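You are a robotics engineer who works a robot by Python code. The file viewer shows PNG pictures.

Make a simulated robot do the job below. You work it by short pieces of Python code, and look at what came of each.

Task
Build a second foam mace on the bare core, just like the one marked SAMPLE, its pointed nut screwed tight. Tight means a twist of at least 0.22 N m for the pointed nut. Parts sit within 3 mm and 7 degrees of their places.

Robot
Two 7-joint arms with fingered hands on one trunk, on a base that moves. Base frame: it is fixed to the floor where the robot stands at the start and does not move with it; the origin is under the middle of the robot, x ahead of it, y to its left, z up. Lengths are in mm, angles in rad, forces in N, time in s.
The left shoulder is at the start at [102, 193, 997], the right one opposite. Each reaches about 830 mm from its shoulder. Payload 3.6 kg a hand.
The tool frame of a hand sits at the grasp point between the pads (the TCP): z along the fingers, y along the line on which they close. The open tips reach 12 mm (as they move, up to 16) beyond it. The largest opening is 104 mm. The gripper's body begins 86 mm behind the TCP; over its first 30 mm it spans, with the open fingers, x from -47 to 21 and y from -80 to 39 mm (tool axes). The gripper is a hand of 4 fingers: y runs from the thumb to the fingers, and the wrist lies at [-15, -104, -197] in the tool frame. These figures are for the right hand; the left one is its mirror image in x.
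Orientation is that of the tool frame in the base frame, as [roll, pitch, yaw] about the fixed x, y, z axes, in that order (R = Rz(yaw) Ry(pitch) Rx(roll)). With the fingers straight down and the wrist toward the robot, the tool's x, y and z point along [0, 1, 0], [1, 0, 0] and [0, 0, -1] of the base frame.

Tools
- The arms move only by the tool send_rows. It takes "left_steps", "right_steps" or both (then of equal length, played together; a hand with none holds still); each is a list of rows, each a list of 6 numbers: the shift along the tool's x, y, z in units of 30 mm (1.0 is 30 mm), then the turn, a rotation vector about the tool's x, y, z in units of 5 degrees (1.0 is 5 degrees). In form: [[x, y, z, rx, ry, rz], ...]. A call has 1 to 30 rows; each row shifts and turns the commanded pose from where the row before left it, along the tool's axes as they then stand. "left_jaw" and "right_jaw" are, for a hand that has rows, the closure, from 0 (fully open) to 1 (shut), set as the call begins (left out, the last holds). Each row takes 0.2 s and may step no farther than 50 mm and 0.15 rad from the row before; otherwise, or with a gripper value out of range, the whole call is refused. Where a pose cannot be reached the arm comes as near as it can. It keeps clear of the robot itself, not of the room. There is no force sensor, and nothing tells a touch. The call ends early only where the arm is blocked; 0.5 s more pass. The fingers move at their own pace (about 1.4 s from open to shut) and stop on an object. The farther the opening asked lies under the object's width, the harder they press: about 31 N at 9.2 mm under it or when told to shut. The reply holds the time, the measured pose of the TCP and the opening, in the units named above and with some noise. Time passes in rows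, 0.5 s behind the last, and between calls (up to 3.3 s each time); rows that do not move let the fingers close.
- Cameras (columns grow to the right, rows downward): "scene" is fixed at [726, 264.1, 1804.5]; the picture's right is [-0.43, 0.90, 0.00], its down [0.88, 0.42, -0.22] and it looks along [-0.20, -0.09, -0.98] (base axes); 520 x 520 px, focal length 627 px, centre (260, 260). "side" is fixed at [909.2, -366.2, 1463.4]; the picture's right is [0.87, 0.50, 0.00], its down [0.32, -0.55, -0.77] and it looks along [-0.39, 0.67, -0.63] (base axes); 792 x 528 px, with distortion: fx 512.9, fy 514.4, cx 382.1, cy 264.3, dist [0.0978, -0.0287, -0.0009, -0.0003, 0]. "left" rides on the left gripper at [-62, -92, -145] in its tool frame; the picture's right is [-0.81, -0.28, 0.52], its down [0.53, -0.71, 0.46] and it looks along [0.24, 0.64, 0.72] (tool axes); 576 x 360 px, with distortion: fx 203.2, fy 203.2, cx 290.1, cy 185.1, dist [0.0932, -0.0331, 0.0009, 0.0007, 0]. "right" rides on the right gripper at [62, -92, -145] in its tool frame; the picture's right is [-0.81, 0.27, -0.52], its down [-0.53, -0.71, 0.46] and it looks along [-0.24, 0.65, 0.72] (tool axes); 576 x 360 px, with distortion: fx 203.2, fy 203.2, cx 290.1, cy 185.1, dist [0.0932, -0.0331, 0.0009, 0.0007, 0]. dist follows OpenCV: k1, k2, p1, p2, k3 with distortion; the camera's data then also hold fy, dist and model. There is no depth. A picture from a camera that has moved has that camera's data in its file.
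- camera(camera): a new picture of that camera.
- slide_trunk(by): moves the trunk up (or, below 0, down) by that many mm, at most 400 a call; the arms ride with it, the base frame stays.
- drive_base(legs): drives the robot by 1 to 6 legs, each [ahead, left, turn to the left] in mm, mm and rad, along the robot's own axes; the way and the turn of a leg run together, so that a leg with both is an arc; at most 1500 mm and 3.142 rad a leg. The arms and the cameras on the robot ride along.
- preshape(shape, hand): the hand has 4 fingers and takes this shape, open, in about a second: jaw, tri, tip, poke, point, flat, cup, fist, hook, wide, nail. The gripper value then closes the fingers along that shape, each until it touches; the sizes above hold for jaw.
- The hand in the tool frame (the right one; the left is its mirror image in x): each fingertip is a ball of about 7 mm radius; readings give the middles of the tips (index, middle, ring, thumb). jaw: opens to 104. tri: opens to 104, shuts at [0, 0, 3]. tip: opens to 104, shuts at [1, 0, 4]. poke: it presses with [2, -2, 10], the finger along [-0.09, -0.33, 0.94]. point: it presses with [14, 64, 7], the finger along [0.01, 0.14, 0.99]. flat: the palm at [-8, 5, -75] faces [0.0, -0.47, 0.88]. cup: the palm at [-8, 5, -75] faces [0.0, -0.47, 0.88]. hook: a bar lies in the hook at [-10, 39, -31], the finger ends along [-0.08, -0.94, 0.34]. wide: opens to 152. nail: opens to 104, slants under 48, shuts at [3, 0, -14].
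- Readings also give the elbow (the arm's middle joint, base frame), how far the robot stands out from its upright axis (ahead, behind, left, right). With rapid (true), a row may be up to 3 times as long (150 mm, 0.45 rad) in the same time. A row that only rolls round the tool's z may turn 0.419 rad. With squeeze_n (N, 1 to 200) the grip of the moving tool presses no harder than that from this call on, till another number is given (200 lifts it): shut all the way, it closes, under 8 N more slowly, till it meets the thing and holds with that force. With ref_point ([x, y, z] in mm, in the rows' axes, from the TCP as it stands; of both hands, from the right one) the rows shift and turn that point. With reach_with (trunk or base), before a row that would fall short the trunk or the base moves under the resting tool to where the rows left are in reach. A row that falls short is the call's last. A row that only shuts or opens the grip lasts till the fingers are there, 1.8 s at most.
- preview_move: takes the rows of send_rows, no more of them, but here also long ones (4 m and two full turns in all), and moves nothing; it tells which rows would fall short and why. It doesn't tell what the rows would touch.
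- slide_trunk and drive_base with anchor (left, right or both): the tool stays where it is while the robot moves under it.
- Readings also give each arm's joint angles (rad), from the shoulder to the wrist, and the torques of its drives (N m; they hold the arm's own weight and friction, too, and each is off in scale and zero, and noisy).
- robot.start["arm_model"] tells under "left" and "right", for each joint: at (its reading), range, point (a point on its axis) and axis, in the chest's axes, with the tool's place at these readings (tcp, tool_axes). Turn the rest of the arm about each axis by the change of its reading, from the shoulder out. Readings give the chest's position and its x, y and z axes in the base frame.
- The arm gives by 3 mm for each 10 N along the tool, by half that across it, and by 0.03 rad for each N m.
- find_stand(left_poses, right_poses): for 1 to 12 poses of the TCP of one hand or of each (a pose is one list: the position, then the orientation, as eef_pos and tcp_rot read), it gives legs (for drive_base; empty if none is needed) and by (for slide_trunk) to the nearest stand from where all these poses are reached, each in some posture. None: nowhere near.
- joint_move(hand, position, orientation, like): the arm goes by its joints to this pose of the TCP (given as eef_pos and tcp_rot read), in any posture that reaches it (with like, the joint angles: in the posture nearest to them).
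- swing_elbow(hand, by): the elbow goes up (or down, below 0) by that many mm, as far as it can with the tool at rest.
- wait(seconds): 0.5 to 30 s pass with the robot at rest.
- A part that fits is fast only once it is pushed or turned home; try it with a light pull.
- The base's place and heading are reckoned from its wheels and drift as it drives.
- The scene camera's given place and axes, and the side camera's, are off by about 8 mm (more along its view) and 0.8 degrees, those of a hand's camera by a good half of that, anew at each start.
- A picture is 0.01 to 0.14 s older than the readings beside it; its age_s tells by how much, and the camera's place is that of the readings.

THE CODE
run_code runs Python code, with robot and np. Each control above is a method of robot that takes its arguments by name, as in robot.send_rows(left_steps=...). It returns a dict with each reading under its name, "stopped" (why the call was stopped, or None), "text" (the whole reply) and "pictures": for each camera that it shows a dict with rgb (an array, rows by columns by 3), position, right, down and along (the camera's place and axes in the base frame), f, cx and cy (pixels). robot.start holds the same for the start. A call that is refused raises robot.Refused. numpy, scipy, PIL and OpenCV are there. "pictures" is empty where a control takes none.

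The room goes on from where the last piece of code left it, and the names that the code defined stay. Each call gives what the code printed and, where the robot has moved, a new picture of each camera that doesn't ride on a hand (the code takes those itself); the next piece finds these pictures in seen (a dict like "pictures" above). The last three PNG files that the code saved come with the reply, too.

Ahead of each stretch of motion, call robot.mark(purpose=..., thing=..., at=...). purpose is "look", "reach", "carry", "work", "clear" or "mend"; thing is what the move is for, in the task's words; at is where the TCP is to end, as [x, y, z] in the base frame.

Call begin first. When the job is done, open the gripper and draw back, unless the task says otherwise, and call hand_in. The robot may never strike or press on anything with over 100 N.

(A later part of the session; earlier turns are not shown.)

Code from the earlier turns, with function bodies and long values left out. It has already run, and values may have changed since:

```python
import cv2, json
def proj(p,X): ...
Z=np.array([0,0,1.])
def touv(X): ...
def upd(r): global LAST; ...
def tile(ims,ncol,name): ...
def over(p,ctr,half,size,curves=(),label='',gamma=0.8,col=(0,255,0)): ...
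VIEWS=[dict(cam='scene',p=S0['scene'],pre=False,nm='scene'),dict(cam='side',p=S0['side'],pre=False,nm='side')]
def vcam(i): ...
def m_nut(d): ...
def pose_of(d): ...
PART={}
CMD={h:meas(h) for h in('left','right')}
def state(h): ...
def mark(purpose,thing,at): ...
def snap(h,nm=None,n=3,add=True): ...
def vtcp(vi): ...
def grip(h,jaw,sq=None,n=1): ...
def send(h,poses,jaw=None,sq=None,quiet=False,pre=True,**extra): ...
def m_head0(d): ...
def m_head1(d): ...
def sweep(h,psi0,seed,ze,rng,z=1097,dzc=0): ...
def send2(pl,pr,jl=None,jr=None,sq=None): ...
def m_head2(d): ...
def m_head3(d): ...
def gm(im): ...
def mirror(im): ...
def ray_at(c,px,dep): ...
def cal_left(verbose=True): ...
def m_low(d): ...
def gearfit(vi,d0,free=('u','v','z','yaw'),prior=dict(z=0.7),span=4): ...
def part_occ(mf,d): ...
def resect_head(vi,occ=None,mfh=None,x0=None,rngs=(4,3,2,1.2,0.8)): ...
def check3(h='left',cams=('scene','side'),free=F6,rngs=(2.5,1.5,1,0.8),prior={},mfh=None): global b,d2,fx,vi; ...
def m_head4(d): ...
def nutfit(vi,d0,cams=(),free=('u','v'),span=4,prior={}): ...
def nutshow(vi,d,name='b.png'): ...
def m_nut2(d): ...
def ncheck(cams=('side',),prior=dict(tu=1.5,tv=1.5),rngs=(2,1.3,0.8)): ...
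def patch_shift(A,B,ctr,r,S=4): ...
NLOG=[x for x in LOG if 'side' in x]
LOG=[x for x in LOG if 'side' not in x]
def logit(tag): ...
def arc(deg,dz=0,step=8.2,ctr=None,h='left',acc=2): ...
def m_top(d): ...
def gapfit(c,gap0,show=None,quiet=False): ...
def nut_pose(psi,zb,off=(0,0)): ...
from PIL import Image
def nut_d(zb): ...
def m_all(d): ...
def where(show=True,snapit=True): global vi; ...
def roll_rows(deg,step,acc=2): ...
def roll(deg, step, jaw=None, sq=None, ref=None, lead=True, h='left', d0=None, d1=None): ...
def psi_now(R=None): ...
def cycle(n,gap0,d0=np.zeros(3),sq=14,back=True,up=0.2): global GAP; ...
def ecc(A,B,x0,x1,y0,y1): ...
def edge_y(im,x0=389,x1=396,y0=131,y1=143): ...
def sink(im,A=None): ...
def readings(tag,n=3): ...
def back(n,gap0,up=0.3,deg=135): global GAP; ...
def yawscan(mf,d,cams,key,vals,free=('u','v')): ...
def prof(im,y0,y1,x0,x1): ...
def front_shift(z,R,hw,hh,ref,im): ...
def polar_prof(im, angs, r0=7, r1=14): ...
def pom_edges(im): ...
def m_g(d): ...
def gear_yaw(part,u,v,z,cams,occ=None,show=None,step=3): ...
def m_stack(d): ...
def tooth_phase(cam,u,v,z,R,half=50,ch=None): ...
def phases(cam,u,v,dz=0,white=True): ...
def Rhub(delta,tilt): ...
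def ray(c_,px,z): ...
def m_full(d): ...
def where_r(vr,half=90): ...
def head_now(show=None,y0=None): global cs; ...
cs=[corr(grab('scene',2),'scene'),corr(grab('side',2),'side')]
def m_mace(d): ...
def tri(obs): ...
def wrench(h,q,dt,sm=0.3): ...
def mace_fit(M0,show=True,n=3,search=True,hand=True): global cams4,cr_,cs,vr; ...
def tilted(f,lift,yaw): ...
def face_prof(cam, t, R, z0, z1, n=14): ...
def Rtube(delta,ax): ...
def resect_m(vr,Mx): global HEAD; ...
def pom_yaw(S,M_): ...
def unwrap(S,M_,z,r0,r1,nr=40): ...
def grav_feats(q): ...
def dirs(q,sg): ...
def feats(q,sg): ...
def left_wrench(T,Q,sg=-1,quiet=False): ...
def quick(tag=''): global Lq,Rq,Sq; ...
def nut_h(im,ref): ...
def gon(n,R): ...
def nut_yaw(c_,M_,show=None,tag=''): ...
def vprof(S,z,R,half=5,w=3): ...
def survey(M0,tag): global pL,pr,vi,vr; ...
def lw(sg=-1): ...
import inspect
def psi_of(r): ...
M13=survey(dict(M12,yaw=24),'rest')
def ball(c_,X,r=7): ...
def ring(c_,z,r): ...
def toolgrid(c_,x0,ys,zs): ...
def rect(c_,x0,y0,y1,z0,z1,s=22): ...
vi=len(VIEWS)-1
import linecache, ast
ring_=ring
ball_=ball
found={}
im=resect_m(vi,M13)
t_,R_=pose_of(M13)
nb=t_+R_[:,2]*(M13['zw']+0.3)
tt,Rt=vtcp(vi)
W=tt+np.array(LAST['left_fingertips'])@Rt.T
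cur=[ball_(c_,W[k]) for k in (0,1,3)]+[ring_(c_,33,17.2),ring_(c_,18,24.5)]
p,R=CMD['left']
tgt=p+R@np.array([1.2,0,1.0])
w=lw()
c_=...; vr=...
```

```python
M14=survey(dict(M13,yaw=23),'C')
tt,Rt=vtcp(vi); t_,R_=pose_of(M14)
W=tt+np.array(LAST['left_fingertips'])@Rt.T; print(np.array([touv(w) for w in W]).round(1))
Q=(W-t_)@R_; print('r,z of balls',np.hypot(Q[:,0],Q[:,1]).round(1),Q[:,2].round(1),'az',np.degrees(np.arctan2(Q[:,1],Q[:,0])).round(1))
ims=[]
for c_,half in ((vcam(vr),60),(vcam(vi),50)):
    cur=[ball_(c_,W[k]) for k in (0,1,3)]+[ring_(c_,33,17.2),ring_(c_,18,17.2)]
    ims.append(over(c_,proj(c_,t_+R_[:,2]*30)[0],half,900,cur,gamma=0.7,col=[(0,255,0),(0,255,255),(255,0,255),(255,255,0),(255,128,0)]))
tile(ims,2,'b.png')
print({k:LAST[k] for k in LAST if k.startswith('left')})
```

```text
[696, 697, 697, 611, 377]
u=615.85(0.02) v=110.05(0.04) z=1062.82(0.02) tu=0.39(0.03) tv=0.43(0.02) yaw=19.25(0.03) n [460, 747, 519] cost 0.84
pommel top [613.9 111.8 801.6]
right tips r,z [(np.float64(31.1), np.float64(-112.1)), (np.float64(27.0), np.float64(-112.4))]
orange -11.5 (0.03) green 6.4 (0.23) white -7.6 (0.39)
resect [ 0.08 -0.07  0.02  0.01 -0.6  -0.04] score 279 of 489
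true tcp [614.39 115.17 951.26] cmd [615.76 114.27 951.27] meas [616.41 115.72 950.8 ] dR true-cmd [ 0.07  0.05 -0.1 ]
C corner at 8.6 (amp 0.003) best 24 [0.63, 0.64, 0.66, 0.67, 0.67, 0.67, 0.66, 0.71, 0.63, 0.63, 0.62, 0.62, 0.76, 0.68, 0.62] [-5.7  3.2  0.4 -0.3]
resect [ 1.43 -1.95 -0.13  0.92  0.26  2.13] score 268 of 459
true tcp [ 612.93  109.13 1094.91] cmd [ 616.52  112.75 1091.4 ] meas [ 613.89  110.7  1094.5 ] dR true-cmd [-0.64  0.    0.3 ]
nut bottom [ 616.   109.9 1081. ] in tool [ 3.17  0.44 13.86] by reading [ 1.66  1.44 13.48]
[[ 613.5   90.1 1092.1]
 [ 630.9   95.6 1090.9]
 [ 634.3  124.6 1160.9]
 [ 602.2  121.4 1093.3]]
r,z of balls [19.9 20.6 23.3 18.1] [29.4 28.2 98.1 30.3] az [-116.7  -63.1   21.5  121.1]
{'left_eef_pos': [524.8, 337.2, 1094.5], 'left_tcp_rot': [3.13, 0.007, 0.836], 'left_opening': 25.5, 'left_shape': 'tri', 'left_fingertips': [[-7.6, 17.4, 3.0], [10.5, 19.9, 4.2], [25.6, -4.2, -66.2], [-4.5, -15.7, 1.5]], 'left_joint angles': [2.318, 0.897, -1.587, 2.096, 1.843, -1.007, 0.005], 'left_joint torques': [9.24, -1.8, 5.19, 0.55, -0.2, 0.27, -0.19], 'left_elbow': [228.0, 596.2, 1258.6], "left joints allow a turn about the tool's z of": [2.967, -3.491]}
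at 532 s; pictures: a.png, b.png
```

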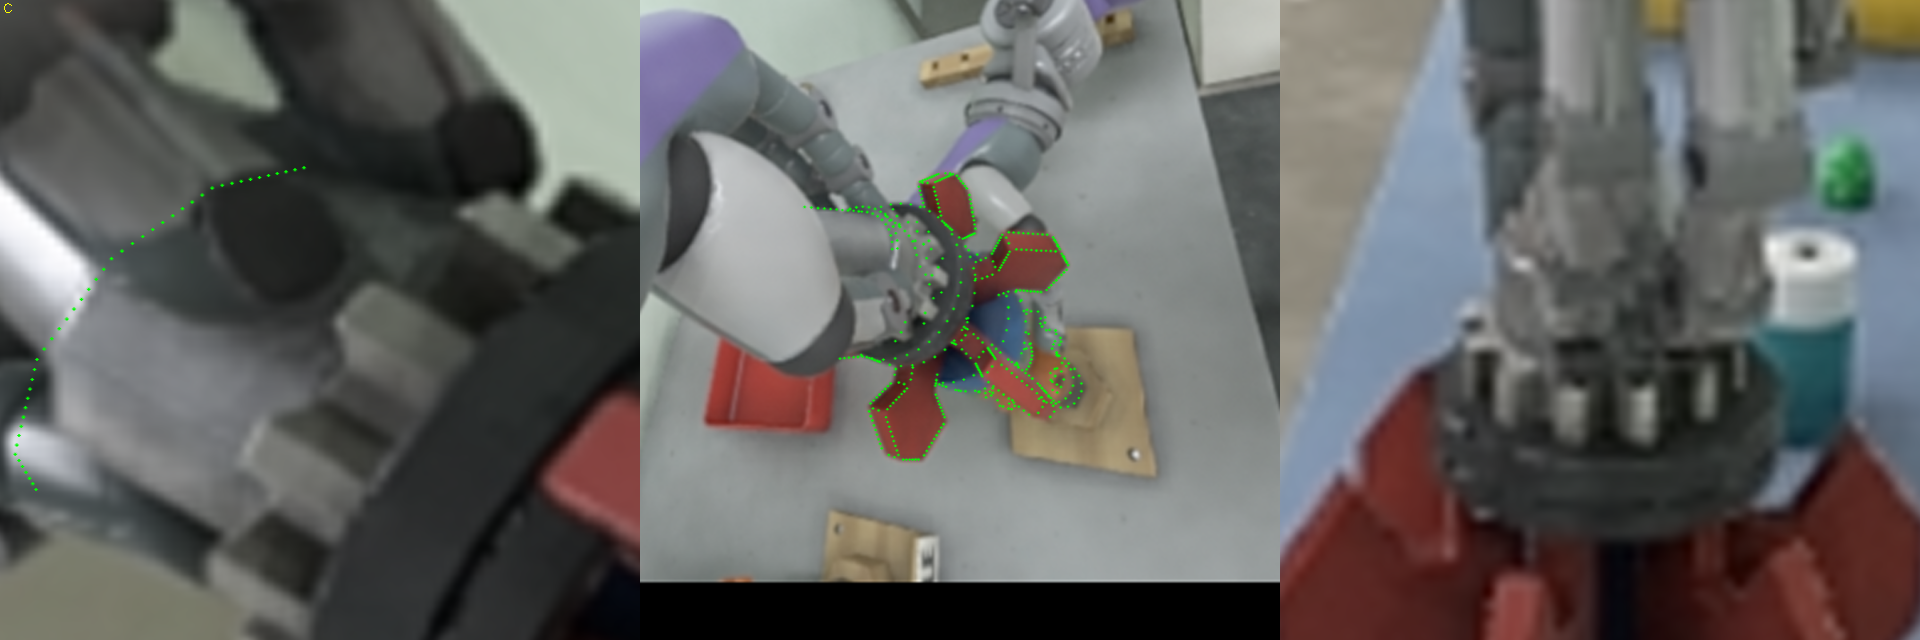

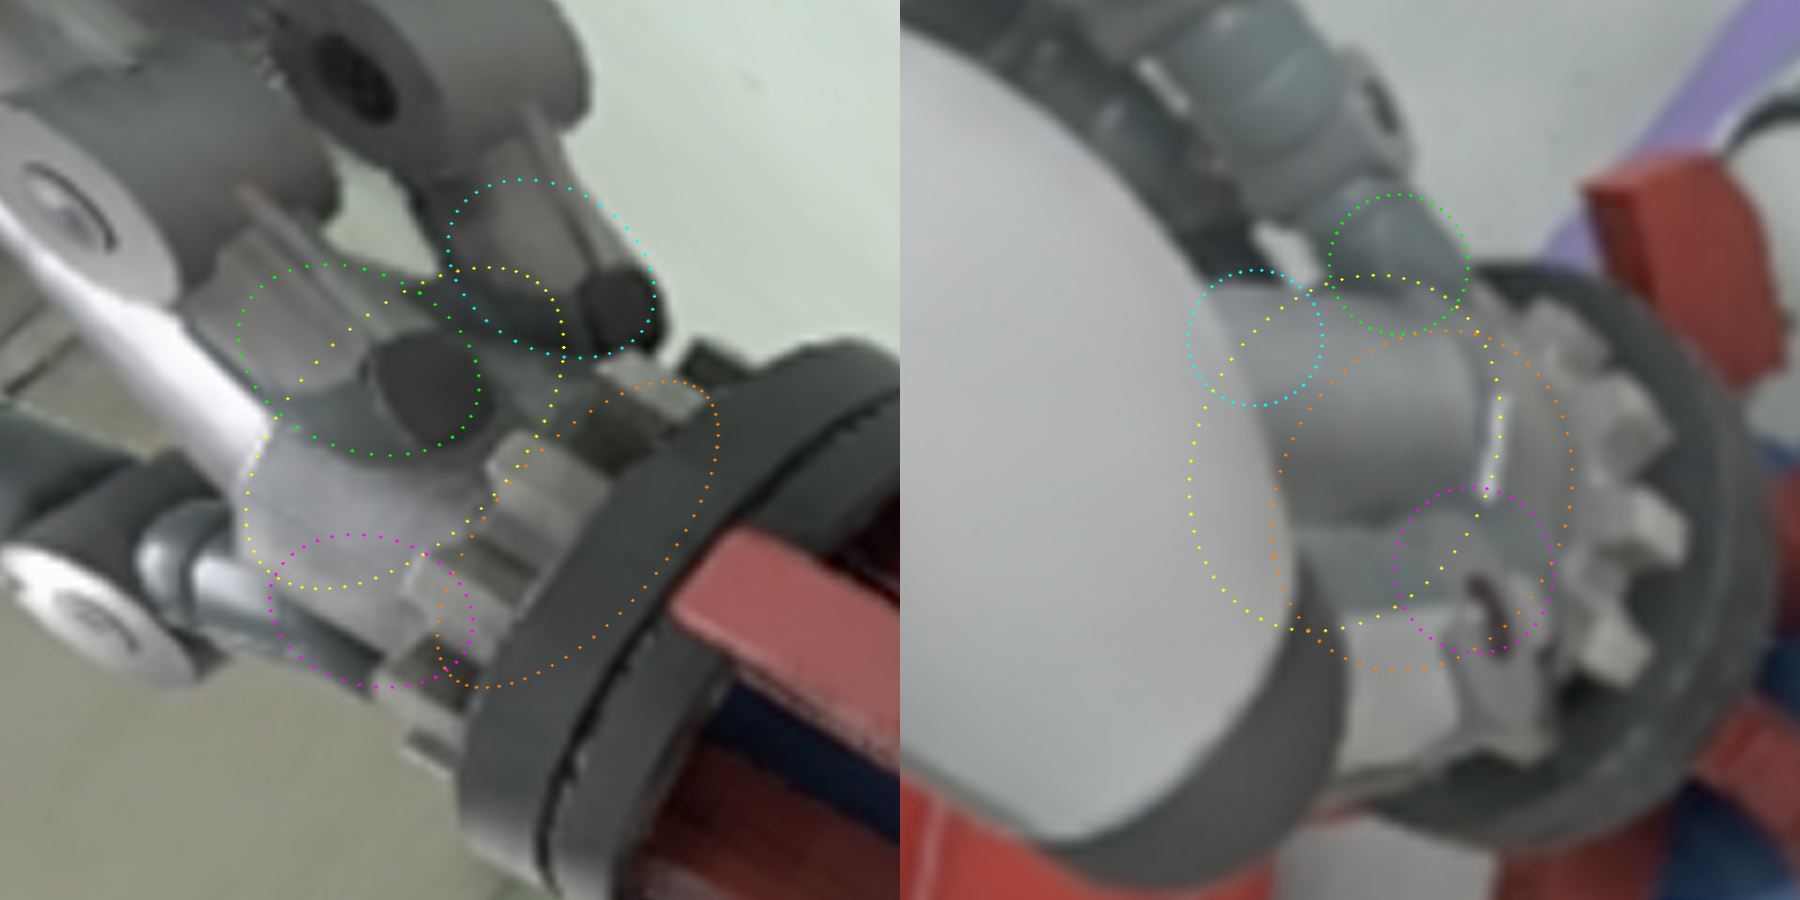

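```python
def circ(t):
    P=np.array([t[0][:2],t[1][:2],t[3][:2]]); A=2*(P[1:]-P[0]); b=(P[1:]**2).sum(1)-(P[0]**2).sum(); c=np.linalg.solve(A,b); return c,np.linalg.norm(P[0]-c)
for i in list(range(0,38))+list(range(len(LOG)-4,len(LOG))):
    r=LOG[i]
    if 'left_eef_pos' not in r: continue
    t=r['left_fingertips']; c,R0=circ(t)
    print(i,'t %.1f'%r['time_s'],touv(r['left_eef_pos']).round(1),'psi %.0f'%psi_of(r),'op',r['left_opening'],'R %.1f'%R0,c.round(1),'z',t[0][2],t[1][2],t[3][2],'tq',r['left_joint torques'][3:])
print(type(NLOG[0]),len(NLOG)); print(NLOG[0] if not isinstance(NLOG[0],dict) else list(NLOG[0].keys()))
print(PART.get('nut'))
```

```text
0 t 319.5 [ 618.3  113.1 1100.9] psi 33 op 24.2 R 21.9 [ 0.9 -1.9] z 4.2 5.3 2.7 tq [-0.21, -0.49, -0.13, -0.06]
1 t 324.3 [ 612.7  111.1 1100.7] psi -128 op 24.7 R 21.4 [ 0.9 -1.3] z 4.2 5.3 2.4 tq [1.99, 0.15, -0.08, -0.1]
2 t 325.7 [ 612.9  109.5 1097.4] psi -128 op 49.7 R 34.0 [2.3 0. ] z 3.6 4.3 2.9 tq [1.74, 0.59, 0.09, -0.03]
3 t 330.9 [ 617.1  115.4 1102. ] psi 52 op 50.1 R 34.0 [2.3 0. ] z 3.6 4.3 2.9 tq [-0.62, -0.85, -0.19, -0.05]
4 t 331.6 [ 615.2  111.6 1101.2] psi 53 op 50.1 R 34.0 [2.3 0. ] z 3.6 4.3 2.9 tq [-0.75, -0.85, -0.22, -0.01]
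5 t 333.3 [ 615.6  111.3 1100.8] psi 53 op 27.0 R 21.4 [ 0.4 -0.2] z 4.1 3.9 3.3 tq [-0.83, -0.83, -0.31, -0.04]
6 t 337.5 [ 614.   108.8 1100. ] psi -83 op 26.5 R 21.4 [ 0.4 -0.2] z 4.1 3.9 3.3 tq [0.68, 0.51, 0.32, 0.02]
7 t 341.5 [ 615.1  113.  1099.7] psi 52 op 49.7 R 32.9 [1.4 0.1] z 4.4 3.6 2.9 tq [-0.78, -0.72, -0.39, -0.05]
8 t 345.5 [ 615.6  111.3 1099. ] psi -83 op 25.1 R 21.8 [ 0.6 -1.4] z 3.9 4.1 2.7 tq [0.81, 0.47, 0.41, -0.02]
9 t 349.4 [ 616.5  111.5 1099.7] psi 52 op 49.5 R 33.4 [-2.2 -0.1] z 5.4 4.2 3.2 tq [-0.58, -0.86, -0.19, -0.01]
10 t 353.5 [ 616.6  110.4 1099. ] psi -82 op 24.7 R 21.6 [ 0.6 -2.1] z 3.4 3.8 3.0 tq [0.51, 0.64, 0.29, -0.03]
11 t 357.5 [ 617.4  112.5 1097.8] psi 53 op 50.8 R 33.0 [-1.9  1. ] z 4.1 2.8 2.8 tq [-0.33, -0.87, -0.34, 0.0]
12 t 361.8 [ 616.1  110.6 1098.5] psi -83 op 26.4 R 22.1 [ 0.  -0.1] z 4.0 4.6 2.4 tq [1.11, 0.5, 0.58, -0.06]
13 t 365.7 [ 616.6  111.7 1098.6] psi 53 op 49.0 R 32.8 [0.6 0.6] z 4.3 4.1 3.4 tq [-1.55, -0.73, -0.37, -0.05]
14 t 369.7 [ 615.4  110.1 1098.1] psi -83 op 23.5 R 22.1 [ 1.9 -1.7] z 3.7 3.6 3.4 tq [0.51, 0.63, 0.35, -0.01]
15 t 373.6 [ 617.   112.9 1098. ] psi 53 op 49.2 R 32.9 [-1.6  0.3] z 5.1 3.5 3.6 tq [-1.21, -0.67, -0.37, -0.03]
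16 t 377.6 [ 615.2  109.4 1097.2] psi -83 op 25.4 R 22.3 [-1.4 -1.7] z 5.0 3.1 3.3 tq [0.76, 0.62, 0.41, -0.03]
17 t 381.5 [ 616.1  112.5 1096.8] psi 53 op 50.0 R 33.3 [0.6 0. ] z 4.2 4.0 2.5 tq [-0.91, -0.85, -0.3, -0.04]
18 t 386.2 [ 614.2  111.1 1096.4] psi -82 op 27.4 R 21.9 [-3.3  1.1] z 3.3 3.2 2.4 tq [0.04, 0.55, 0.35, -0.01]
19 t 386.7 [ 616.   110.1 1096.7] psi -82 op 27.4 R 21.9 [-3.3  1.1] z 3.3 3.2 2.4 tq [0.6, 0.56, 0.55, 0.0]
20 t 387.2 [ 616.1  110.2 1096.7] psi -82 op 27.4 R 21.9 [-3.3  1.1] z 3.3 3.2 2.4 tq [0.54, 0.54, 0.49, -0.02]
21 t 387.7 [ 616.1  110.2 1096.7] psi -82 op 27.4 R 21.9 [-3.3  1.1] z 3.3 3.2 2.4 tq [0.6, 0.6, 0.5, 0.0]
22 t 391.6 [ 616.8  114.  1096.9] psi 53 op 49.8 R 32.6 [-1.   0.2] z 4.1 4.2 3.7 tq [-1.31, -0.9, -0.22, -0.11]
23 t 396.0 [ 615.4  110.3 1097.4] psi -82 op 26.1 R 21.5 [-3.5 -0.2] z 3.9 3.1 3.6 tq [0.37, 0.73, 0.33, -0.04]
24 t 396.5 [ 615.3  110.4 1097.4] psi -82 op 26.1 R 21.5 [-3.5 -0.2] z 3.9 3.1 3.6 tq [0.82, 0.54, 0.41, 0.02]
25 t 397.0 [ 615.3  110.5 1097.3] psi -82 op 26.1 R 21.5 [-3.5 -0.2] z 3.9 3.1 3.6 tq [0.46, 0.53, 0.41, -0.06]
26 t 397.5 [ 615.3  110.5 1097.3] psi -82 op 26.1 R 21.5 [-3.5 -0.2] z 3.9 3.1 3.6 tq [0.46, 0.55, 0.44, 0.05]
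27 t 401.4 [ 615.5  111.5 1096.9] psi 53 op 49.1 R 33.0 [-2.7 -0.4] z 3.9 4.0 2.9 tq [-1.21, -0.84, -0.32, -0.08]
28 t 405.4 [ 614.9  110.1 1097.4] psi -82 op 24.1 R 21.4 [-0.9 -1.7] z 4.1 3.6 3.0 tq [0.34, 0.68, 0.24, 0.0]
29 t 405.9 [ 615.   110.  1097.4] psi -82 op 24.1 R 21.4 [-0.9 -1.7] z 4.1 3.6 3.0 tq [0.59, 0.5, 0.43, 0.05]
30 t 406.4 [ 615.   110.  1097.4] psi -82 op 24.1 R 21.4 [-0.9 -1.7] z 4.1 3.6 3.0 tq [0.71, 0.49, 0.35, -0.05]
31 t 410.2 [ 617.6  112.5 1096.4] psi 53 op 49.5 R 33.6 [-0.9  0.2] z 4.8 4.3 3.0 tq [-1.4, -0.7, -0.44, -0.05]
32 t 412.7 [ 617.6  111.8 1097.5] psi 8 op 22.7 R 21.9 [-1.7 -2. ] z 4.6 4.1 2.7 tq [-0.44, -0.62, 0.24, 0.03]
33 t 413.2 [ 617.5  111.7 1097.5] psi 8 op 22.2 R 21.2 [-1.9 -1.9] z 5.2 3.8 3.2 tq [-0.56, -0.65, 0.2, 0.01]
34 t 414.9 [ 617.2  111.4 1097.8] psi -37 op 21.6 R 20.4 [-0.9 -1.6] z 5.2 2.2 2.3 tq [-0.16, -0.14, 0.85, 0.02]
35 t 415.4 [ 617.2  111.3 1097.8] psi -37 op 21.6 R 20.4 [-0.9 -1.6] z 5.2 2.2 2.3 tq [-0.26, -0.11, 0.73, -0.02]
36 t 417.1 [ 616.3  109.2 1098.7] psi -82 op 20.8 R 20.4 [-1.1 -1.6] z 5.2 4.0 2.3 tq [0.67, 0.6, 0.17, -0.07]
37 t 417.6 [ 616.4  109.2 1098.6] psi -82 op 20.7 R 20.4 [-1.1 -1.6] z 5.2 4.0 2.3 tq [0.98, 0.47, 0.27, 0.01]
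76 t 528.9 [ 615.3  112.9 1096.6] psi -18 op 47.9 R 32.2 [ 1.1 -0.3] z 4.1 4.4 2.1 tq [-0.4, -0.51, 0.5, 0.08]
77 t 529.7 [ 613.7  112.1 1093.4] psi -18 op 48.1 R 32.2 [ 1.1 -0.3] z 4.1 4.4 2.1 tq [-0.19, -0.56, 0.65, 0.04]
78 t 530.6 [ 615.5  112.6 1092.9] psi -18 op 31.7 R 21.1 [-0.8  2.1] z 2.6 3.4 1.6 tq [0.08, -0.52, 0.65, -0.02]
79 t 532.1 [ 613.9  110.7 1094.5] psi -42 op 25.5 R 19.3 [3.8 1.8] z 3.0 4.2 1.5 tq [0.55, -0.2, 0.27, -0.19]
<class 'dict'> 23
['tag', 'side', 'vi', 'tq', 'tcp', 'q']
None
at 532 s; pictures: none, as the robot has not moved
```

```python
import re
def sample(n=30,cam='left'):
    out=[]
    for i in range(n):
        r=robot.camera(camera=cam); out.append({k:r[k] for k in r if k not in('pictures','text')})
    return out
r=robot.camera(camera='left'); print([k for k in r]); print(r['text'][:900])
```

```text
['stopped', 'text', 'taken', 'pictures']
taken
at 532 s; pictures: none, as the robot has not moved
```

```python
H=[]
for i in range(4):
    r=upd(robot.wait(seconds=0.5)); H.append(r); state('left'); print(r['left_joint torques'],r['left_fingertips'][1])
w=left_wrench([r['left_joint torques'] for r in H],[r['left_joint angles'] for r in H])
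```

```text
left t=532.6 uvz [ 615.1  111.1 1096.8] err [-1.4 -1.7  5.4] [-0.82  0.06  0.29] open 26.1 tips [-9.1, 16.8, 3.3] [-1.5, -17.4, 1.6] 
   q [ 2.32  0.9  -1.58  2.09  1.85 -1.01  0.  ] elbow [ 439.  464. 1259.] chest z 1202.5
[8.11, -1.31, 3.67, 0.1, -0.38, -0.06, -0.18] [10.5, 19.9, 4.2]
left t=533.2 uvz [ 614.7  111.4 1096.8] err [-1.8 -1.3  5.4] [-0.82  0.06  0.17] open 24.6 tips [-8.0, 16.5, 2.4] [-4.8, -17.3, 2.6] 
   q [ 2.32  0.9  -1.58  2.1   1.85 -1.01  0.  ] elbow [ 435.  463. 1257.] chest z 1202.5
[8.23, -0.91, 3.63, 0.75, -0.48, -0.07, -0.13] [10.1, 18.7, 4.4]
left t=533.9 uvz [ 614.8  111.5 1096.5] err [-1.7 -1.2  5.1] [-0.72  0.11  0.23] open 24.0 tips [-8.6, 18.5, 4.1] [-3.7, -17.5, 1.5] 
   q [ 2.32  0.9  -1.58  2.1   1.85 -1.01  0.  ] elbow [ 435.  463. 1257.] chest z 1202.4
[8.23, -0.88, 4.3, 0.6, -0.39, 0.07, -0.14] [10.1, 18.7, 4.4]
left t=534.5 uvz [ 613.3  111.7 1096.2] err [-3.2 -1.1  4.8] [-0.77  0.21  0.17] open 24.4 tips [-9.6, 17.2, 3.1] [-3.1, -19.0, 2.8] 
   q [ 2.32  0.9  -1.58  2.1   1.85 -1.01  0.  ] elbow [ 435.  463. 1257.] chest z 1202.4
[8.77, -0.66, 4.31, 0.65, -0.45, 0.04, -0.15] [10.1, 18.7, 4.4]
force tool [-1.4 -0.8 -8.9] Mz -0.004 +- 0.043 dt [-2.9  -0.14 -3.13  0.52 -0.45 -0.72 -0.13]
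at 535 s; pictures: scene, side
```

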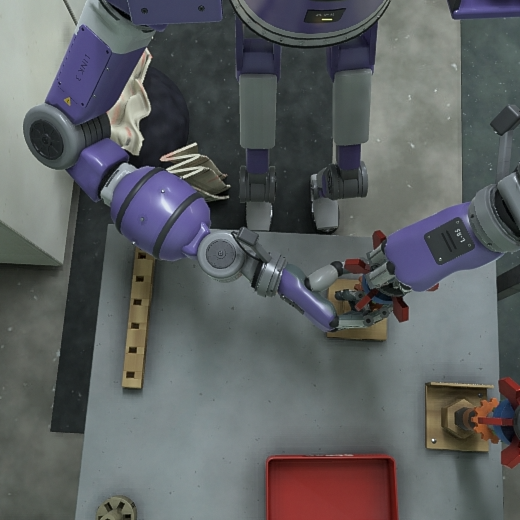

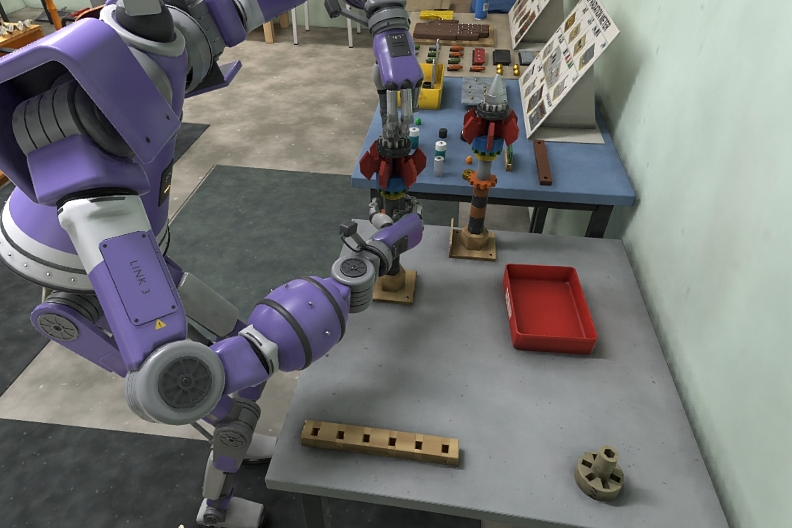

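```python
for i,v in enumerate(VIEWS):
    if i>=100 and v['cam']=='left' and v['p'].get('shape')=='tri':
        t=v['p']['tips']; c,R0=circ(t.tolist())
        print(i,v['nm'],touv(v['p']['tcp'][0]).round(1),'R %.1f'%R0,c.round(1),t[[0,1,3]].round(1).tolist())
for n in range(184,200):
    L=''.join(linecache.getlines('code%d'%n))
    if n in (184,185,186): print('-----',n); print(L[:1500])
print([k for k in PART.keys()])
```

```text
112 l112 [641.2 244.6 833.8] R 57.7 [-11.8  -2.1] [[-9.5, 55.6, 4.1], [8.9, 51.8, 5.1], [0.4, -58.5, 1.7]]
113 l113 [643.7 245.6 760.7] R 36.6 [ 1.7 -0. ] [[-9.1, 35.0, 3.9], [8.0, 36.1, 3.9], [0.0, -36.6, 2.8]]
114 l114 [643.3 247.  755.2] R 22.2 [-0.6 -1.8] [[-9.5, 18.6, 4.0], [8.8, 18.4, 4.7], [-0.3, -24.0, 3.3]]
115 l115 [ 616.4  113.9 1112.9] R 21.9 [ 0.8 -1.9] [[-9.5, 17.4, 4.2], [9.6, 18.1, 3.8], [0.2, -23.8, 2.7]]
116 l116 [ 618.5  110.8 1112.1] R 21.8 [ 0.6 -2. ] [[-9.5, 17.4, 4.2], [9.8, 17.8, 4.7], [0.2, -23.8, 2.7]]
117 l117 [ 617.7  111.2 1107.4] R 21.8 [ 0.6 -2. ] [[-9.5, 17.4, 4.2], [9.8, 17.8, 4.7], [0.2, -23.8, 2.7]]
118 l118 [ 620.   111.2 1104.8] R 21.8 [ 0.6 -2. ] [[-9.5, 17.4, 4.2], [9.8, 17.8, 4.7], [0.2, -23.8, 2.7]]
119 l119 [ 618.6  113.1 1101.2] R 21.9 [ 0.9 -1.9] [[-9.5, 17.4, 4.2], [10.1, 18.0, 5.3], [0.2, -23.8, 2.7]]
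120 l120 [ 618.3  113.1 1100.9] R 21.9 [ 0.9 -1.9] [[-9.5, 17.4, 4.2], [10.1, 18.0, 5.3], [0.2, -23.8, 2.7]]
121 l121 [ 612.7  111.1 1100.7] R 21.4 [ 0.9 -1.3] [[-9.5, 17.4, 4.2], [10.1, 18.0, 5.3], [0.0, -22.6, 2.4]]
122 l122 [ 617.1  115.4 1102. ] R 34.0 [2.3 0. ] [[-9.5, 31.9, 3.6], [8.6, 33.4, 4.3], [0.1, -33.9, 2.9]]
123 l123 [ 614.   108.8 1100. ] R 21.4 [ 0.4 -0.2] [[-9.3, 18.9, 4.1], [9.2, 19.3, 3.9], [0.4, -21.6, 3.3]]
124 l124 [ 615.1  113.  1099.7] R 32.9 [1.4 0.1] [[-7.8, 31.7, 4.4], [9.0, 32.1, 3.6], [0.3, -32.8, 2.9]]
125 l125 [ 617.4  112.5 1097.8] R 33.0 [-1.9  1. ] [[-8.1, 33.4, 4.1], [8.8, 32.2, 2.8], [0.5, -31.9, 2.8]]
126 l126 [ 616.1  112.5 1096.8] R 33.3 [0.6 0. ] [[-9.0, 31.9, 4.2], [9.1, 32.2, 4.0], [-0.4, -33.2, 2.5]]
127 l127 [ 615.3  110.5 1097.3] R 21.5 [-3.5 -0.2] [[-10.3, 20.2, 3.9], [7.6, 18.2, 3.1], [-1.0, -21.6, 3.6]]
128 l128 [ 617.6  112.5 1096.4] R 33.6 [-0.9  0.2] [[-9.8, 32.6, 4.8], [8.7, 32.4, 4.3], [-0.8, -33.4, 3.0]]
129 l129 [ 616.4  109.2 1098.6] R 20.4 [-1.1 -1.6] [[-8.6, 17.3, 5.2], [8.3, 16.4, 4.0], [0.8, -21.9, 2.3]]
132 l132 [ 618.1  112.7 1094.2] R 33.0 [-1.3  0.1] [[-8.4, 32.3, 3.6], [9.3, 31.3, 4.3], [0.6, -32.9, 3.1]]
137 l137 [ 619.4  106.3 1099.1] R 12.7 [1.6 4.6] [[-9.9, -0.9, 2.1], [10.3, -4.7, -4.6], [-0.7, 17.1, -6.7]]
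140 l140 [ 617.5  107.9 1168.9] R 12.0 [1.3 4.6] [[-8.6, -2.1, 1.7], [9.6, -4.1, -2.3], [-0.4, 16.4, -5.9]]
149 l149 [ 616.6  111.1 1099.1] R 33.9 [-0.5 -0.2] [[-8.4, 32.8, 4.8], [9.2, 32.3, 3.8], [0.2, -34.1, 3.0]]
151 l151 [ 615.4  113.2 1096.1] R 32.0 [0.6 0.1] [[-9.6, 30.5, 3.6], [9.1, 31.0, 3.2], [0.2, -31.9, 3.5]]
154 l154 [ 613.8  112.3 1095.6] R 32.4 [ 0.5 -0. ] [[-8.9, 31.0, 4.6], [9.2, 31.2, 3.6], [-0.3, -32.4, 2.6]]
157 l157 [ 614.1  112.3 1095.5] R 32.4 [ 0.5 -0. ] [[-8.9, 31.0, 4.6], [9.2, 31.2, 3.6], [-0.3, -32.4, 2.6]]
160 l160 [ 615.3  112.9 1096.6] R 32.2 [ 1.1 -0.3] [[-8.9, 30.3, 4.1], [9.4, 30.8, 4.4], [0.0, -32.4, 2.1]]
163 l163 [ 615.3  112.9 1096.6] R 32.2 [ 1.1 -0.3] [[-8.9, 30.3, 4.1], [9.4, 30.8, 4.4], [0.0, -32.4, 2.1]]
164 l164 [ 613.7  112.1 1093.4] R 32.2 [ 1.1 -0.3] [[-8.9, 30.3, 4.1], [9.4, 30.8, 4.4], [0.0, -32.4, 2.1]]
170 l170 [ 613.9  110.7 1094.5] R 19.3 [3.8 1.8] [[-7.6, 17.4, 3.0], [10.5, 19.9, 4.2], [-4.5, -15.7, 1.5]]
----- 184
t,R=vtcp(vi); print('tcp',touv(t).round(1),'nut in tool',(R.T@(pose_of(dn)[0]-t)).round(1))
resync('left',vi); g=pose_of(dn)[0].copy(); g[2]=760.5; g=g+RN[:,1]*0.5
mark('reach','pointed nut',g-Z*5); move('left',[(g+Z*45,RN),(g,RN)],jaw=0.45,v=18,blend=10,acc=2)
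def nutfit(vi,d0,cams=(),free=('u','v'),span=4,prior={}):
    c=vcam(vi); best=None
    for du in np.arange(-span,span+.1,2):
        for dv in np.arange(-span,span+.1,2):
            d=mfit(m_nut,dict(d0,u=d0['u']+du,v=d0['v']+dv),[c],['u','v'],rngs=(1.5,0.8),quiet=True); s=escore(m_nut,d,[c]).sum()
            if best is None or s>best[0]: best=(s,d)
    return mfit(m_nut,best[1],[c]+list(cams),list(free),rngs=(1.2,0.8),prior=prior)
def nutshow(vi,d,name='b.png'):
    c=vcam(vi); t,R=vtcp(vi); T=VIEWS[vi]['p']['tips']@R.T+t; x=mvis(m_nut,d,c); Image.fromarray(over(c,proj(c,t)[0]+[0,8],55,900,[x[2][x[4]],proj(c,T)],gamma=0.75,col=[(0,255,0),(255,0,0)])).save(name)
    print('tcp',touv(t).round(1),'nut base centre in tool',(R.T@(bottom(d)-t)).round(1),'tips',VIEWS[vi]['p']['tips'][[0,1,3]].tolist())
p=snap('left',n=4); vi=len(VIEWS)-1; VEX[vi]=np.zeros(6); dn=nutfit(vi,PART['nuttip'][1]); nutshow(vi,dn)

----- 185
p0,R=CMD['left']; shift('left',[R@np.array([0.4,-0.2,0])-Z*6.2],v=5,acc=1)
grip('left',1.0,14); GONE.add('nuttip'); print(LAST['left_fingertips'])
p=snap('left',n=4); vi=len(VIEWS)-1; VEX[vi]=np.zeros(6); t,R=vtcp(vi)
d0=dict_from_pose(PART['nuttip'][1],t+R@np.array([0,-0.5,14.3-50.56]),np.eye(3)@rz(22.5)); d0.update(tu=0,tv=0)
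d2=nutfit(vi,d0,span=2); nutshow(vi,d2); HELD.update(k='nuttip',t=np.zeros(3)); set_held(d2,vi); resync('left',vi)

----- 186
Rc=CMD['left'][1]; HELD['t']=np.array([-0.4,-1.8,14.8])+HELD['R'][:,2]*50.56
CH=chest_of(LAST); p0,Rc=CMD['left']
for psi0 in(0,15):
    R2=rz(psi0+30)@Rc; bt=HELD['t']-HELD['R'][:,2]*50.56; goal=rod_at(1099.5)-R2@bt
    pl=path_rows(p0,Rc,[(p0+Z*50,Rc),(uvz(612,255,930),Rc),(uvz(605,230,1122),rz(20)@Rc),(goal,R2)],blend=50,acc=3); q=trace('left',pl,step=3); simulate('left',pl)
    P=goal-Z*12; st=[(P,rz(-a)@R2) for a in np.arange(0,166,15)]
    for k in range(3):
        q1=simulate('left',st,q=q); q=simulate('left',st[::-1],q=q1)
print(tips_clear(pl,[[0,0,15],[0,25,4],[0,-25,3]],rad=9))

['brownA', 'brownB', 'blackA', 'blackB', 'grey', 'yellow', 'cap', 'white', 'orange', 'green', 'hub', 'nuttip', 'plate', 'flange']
at 535 s; pictures: none, as the robot has not moved
```

```python
M15=survey(dict(M14),'C2')
tt,Rt=vtcp(vi); t_,R_=pose_of(M15)
W=tt+np.array(LAST['left_fingertips'])@Rt.T
Q=(W-t_)@R_; print('r,z of balls',np.hypot(Q[:,0],Q[:,1]).round(1),Q[:,2].round(1),'az',np.degrees(np.arctan2(Q[:,1],Q[:,0])).round(1))
ims=[]
for c_,half in ((vcam(vr),60),(vcam(vi),50)):
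    cur=[ball_(c_,W[k]) for k in (0,1,3)]+[ring_(c_,33,17.2),ring_(c_,18,17.2)]
    ims.append(over(c_,proj(c_,t_+R_[:,2]*30)[0],half,900,cur,gamma=0.7,col=[(0,255,0),(0,255,255),(255,0,255),(255,255,0),(255,128,0)]))
tile(ims,2,'b.png')
print(PART['nuttip'][1]); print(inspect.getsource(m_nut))
# the nut as the hand camera saw it before it was picked up
c0=vcam(113); X=pose_of(PART['nuttip'][1])[0]-Z*38
Image.fromarray(over(c0,proj(c0,X)[0],45,1000,[],gamma=0.8)).save('c.png')
```

```text
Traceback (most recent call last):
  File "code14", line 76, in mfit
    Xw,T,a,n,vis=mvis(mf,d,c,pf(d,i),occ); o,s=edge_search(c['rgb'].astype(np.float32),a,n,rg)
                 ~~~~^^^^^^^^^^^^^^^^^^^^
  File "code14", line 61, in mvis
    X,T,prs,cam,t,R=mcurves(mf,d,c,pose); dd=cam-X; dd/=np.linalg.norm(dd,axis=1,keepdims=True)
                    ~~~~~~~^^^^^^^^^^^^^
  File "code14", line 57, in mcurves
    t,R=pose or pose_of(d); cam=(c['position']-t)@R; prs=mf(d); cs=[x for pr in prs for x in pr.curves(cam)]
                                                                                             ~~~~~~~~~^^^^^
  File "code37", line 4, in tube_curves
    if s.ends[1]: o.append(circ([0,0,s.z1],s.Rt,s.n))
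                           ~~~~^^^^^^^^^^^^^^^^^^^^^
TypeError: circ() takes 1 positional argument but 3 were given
at 540 s; pictures: none, as the robot has not moved
```

```python
circ3=circ
defs={}
for n in range(0,260):
    L_=linecache.getlines('code%d'%n)
    if not L_: continue
    try: T_=ast.parse(''.join(L_))
    except Exception: continue
    for node in T_.body:
        if isinstance(node,ast.FunctionDef): defs.setdefault(node.name,[]).append((n,ast.get_source_segment(''.join(L_),node)))
print([(k,[x[0] for x in v]) for k,v in defs.items() if v[-1][0]>205 and len(v)>1])
print([k for k in defs if not callable(globals().get(k))])
for n,s in defs['circ']: print(n,s[:200])
exec([s for n,s in defs['circ'] if n<200][-1])
M15=survey(dict(M14),'C2')
tt,Rt=vtcp(vi); t_,R_=pose_of(M15)
W_=tt+np.array(LAST['left_fingertips'])@Rt.T
Q_=(W_-t_)@R_; print('r,z of balls',np.hypot(Q_[:,0],Q_[:,1]).round(1),Q_[:,2].round(1),'az',np.degrees(np.arctan2(Q_[:,1],Q_[:,0])).round(1))
ims=[]
for c_,half in ((vcam(vr),60),(vcam(vi),50)):
    cur=[ball_(c_,W_[k]) for k in (0,1,3)]+[ring_(c_,33,17.2),ring_(c_,18,17.2)]
    ims.append(over(c_,proj(c_,t_+R_[:,2]*30)[0],half,900,cur,gamma=0.7,col=[(0,255,0),(0,255,255),(255,0,255),(255,255,0),(255,128,0)]))
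tile(ims,2,'b.png')
print(PART['nuttip'][1])
c0=vcam(113); X=pose_of(PART['nuttip'][1])[0]-Z*38
Image.fromarray(over(c0,proj(c0,X)[0],45,1000,[],gamma=0.8)).save('c.png')
```

```text
[('ray', [3, 231]), ('tri', [3, 238]), ('cycle', [205, 208])]
[]
12 def circ(c,r,n=36,R=np.eye(3),a0=0,a1=2*np.pi):
    a=np.linspace(a0,a1,n,endpoint=False)
    return np.asarray(c)+np.stack([r*np.cos(a),r*np.sin(a),0*a],1)@R.T, np.stack([-np.sin(a),np.cos(a),0*a],1)
[427, 571, 590, 583, 386]
u=614.59(0.03) v=111.75(0.04) z=1062.58(0.02) tu=-0.09(0.03) tv=-0.18(0.02) yaw=19.41(0.04) n [472, 752, 468] cost 0.87
pommel top [615.4 111.3 801.4]
right tips r,z [(np.float64(30.7), np.float64(-111.1)), (np.float64(28.1), np.float64(-112.0))]
orange -6.6 (0.05) green 6.3 (0.29) white -11.0 (0.23)
resect [-0.73  0.59  0.14 -0.54 -1.18 -2.61] score 263 of 480
true tcp [614.64 115.27 950.94] cmd [615.76 114.27 951.27] meas [615.22 116.   950.7 ] dR true-cmd [0.1  0.04 0.04]
C2 corner at 24.8 (amp 0.010) best 26 [0.66, 0.66, 0.7, 0.7, 0.7, 0.62, 0.62, 0.62, 0.7, 0.7, 0.69, 0.69, 0.71, 0.71, 0.64] [-6.1  2.3 -0.3 -0.3]
resect [ 2.56 -0.11 -0.74  1.58 -0.33  1.2 ] score 231 of 431
true tcp [ 612.58  110.02 1093.59] cmd [ 616.52  112.75 1091.4 ] meas [ 613.33  111.69 1096.2 ] dR true-cmd [-0.57  0.09  0.2 ]
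nut bottom [ 614.5  111.8 1080.8] in tool [ 2.59 -0.87 12.78] by reading [ 1.27  0.27 15.41]
r,z of balls [21.7 20.9 23.4 19. ] [28.1 26.6 96.  28.1] az [-118.1  -63.    15.3  113. ]
{'u': 641.1193246532376, 'v': 245.8197691290837, 'z': 790.8897012168774, 'h': np.float64(50.55531449530258), 'hc': 35.6, 'Ro': 17.45, 'Rc': 15.55, 'Rt': 3.55, '_cost': 0.36655284907316166, '_sd': {'u': np.float64(0.0912575159442109), 'v': np.float64(0.14361749388146539), 'z': np.float64(11.219627121116746), 'h': np.float64(11.220132589615906), 'hc': np.float64(11.220275895508838), 'Ro': np.float64(0.07028125090426543), 'Rc': np.float64(0.5779686017813257), 'Rt': np.float64(4.766800814661114)}, '_n': [66, 67]}
at 543 s; pictures: a.png, b.png, c.png
```

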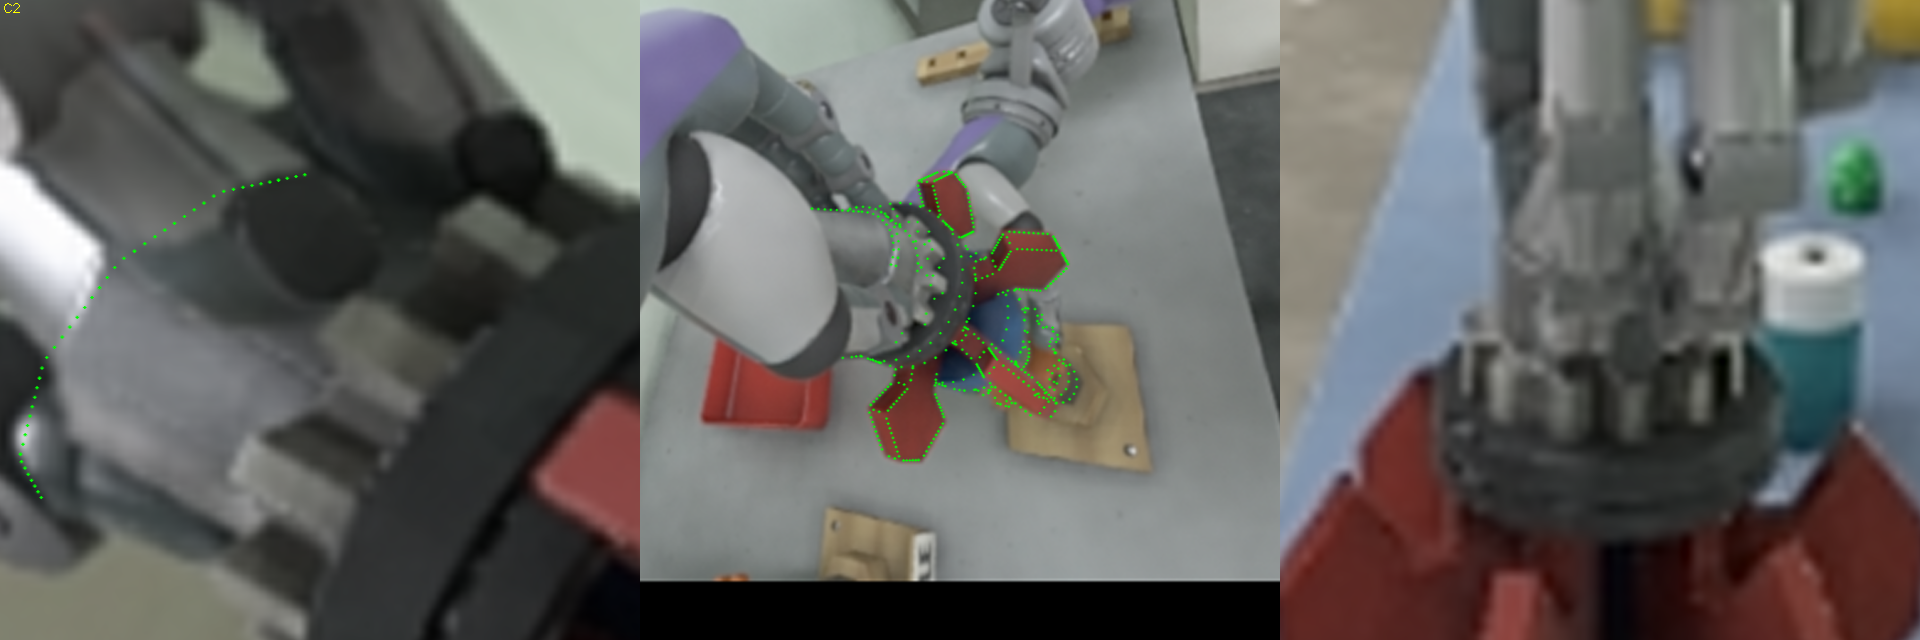

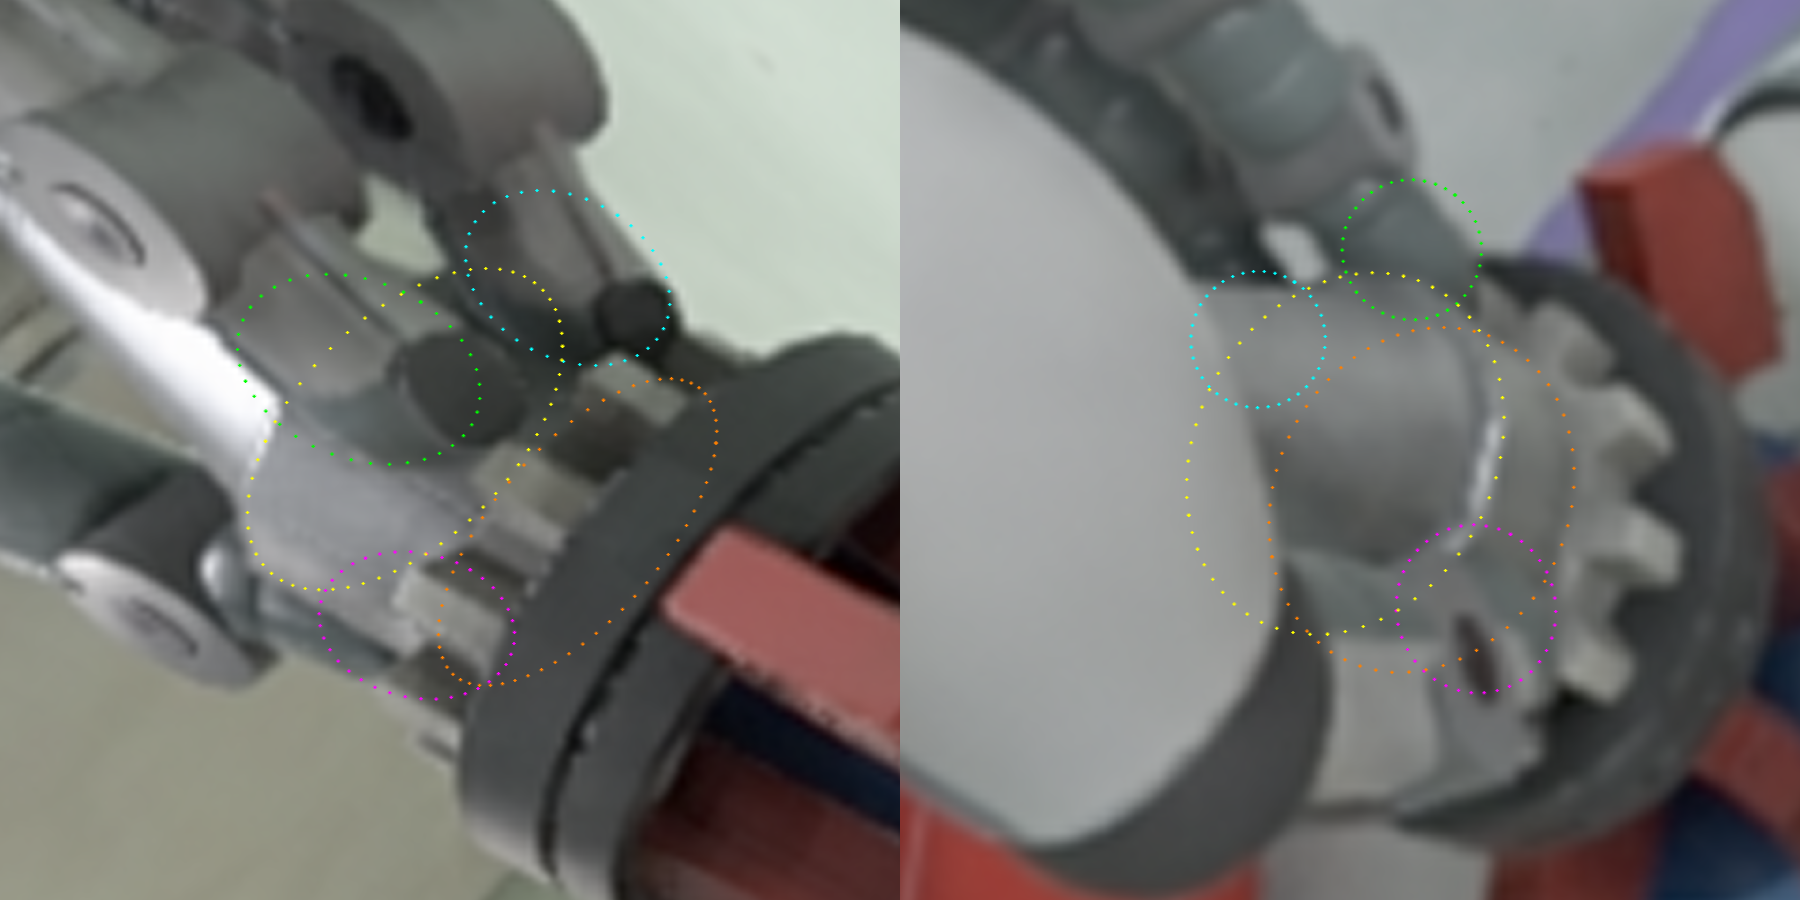

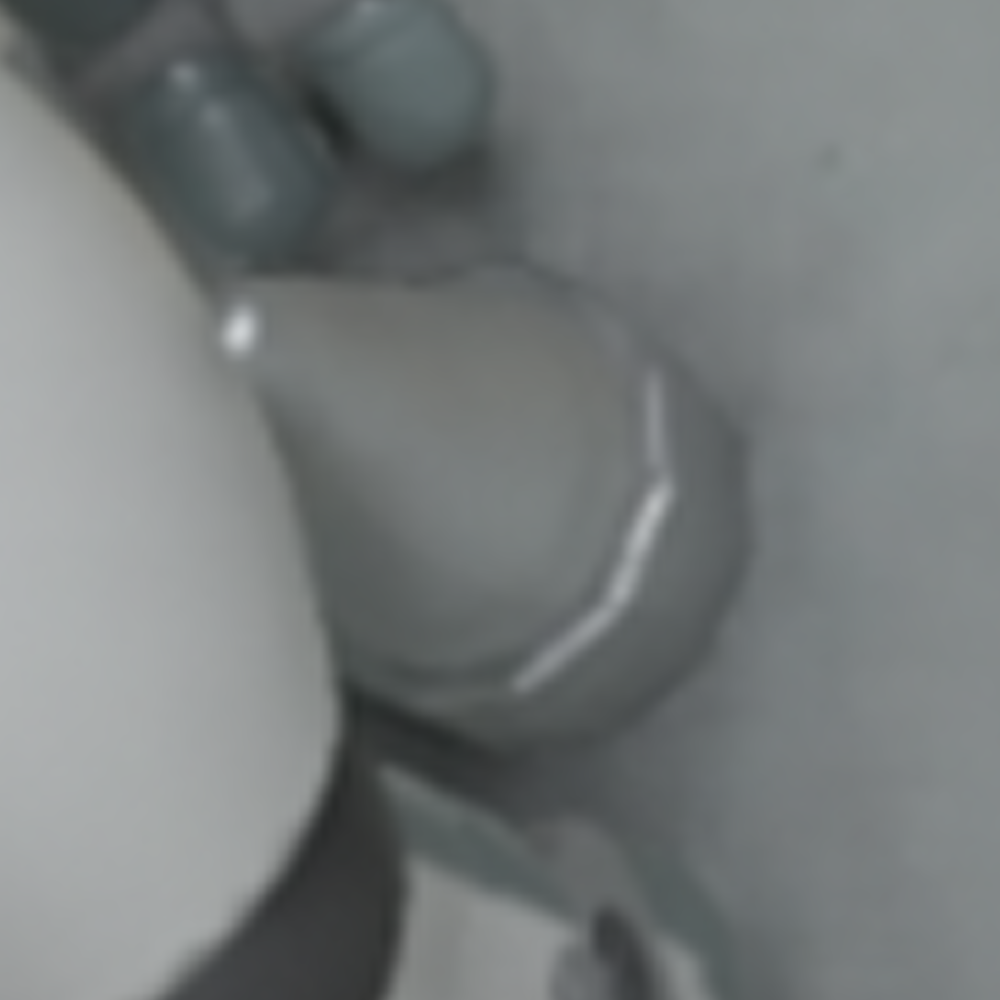

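```python
grip('left',0.54)
w=lw()
M16=survey(dict(M15),'C3')
```

```text
left t=544.4 uvz [ 613.8  111.4 1092.5] err [-2.7 -1.4  1.1] [-0.64  0.33  0.29] open 45.7 tips [-8.7, 31.5, 4.8] [0.6, -31.0, 3.2] 
   q [ 2.31  0.9  -1.59  2.1   1.84 -1.01  0.  ] elbow [ 438.  462. 1253.] chest z 1202.4
  tips [-8.7, 31.5, 4.8] [8.3, 31.0, 3.5] [0.6, -31.0, 3.2] force tool [-0.4 -0.4 -0.9] Mz -0.074 +- 0.056 dt [-0.4   0.18 -0.32 -0.28 -0.07  0.    0.04]
[424, 656, 657, 651, 384]
u=614.28(0.03) v=110.34(0.04) z=1062.42(0.03) tu=0.25(0.03) tv=-0.25(0.02) yaw=19.66(0.03) n [460, 757, 453] cost 0.87
pommel top [615.4 111.5 801.2]
right tips r,z [(np.float64(31.7), np.float64(-110.7)), (np.float64(26.6), np.float64(-111.4))]
orange -9.1 (0.04) green 8.4 (0.17) white 14.0 (0.11)
resect [-0.6   0.47  0.02 -0.36 -2.21 -3.45] score 246 of 475
true tcp [614.79 115.09 950.92] cmd [615.76 114.27 951.27] meas [616.62 114.66 951.1 ] dR true-cmd [ 0.12 -0.02  0.08]
C3 corner at 6.2 (amp 0.009) best 6 [0.64, 0.65, 0.65, 0.66, 0.65, 0.65, 0.64, 0.63, 0.63, 0.63, 0.62, 0.61, 0.62, 0.63, 0.63] [-1.4  1.6  0.8 -0.4]
resect [ 2.1   0.39 -1.11  1.09  0.56  1.76] score 204 of 380
true tcp [ 613.2   110.01 1092.54] cmd [ 616.52  112.75 1091.4 ] meas [ 613.85  111.37 1092.5 ] dR true-cmd [-0.69  0.11  0.15]
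nut bottom [ 614.2  110.3 1080.6] in tool [ 1.09  0.08 11.91] by reading [-0.04  1.06 11.88]
at 544 s; pictures: scene, side, a.png
```

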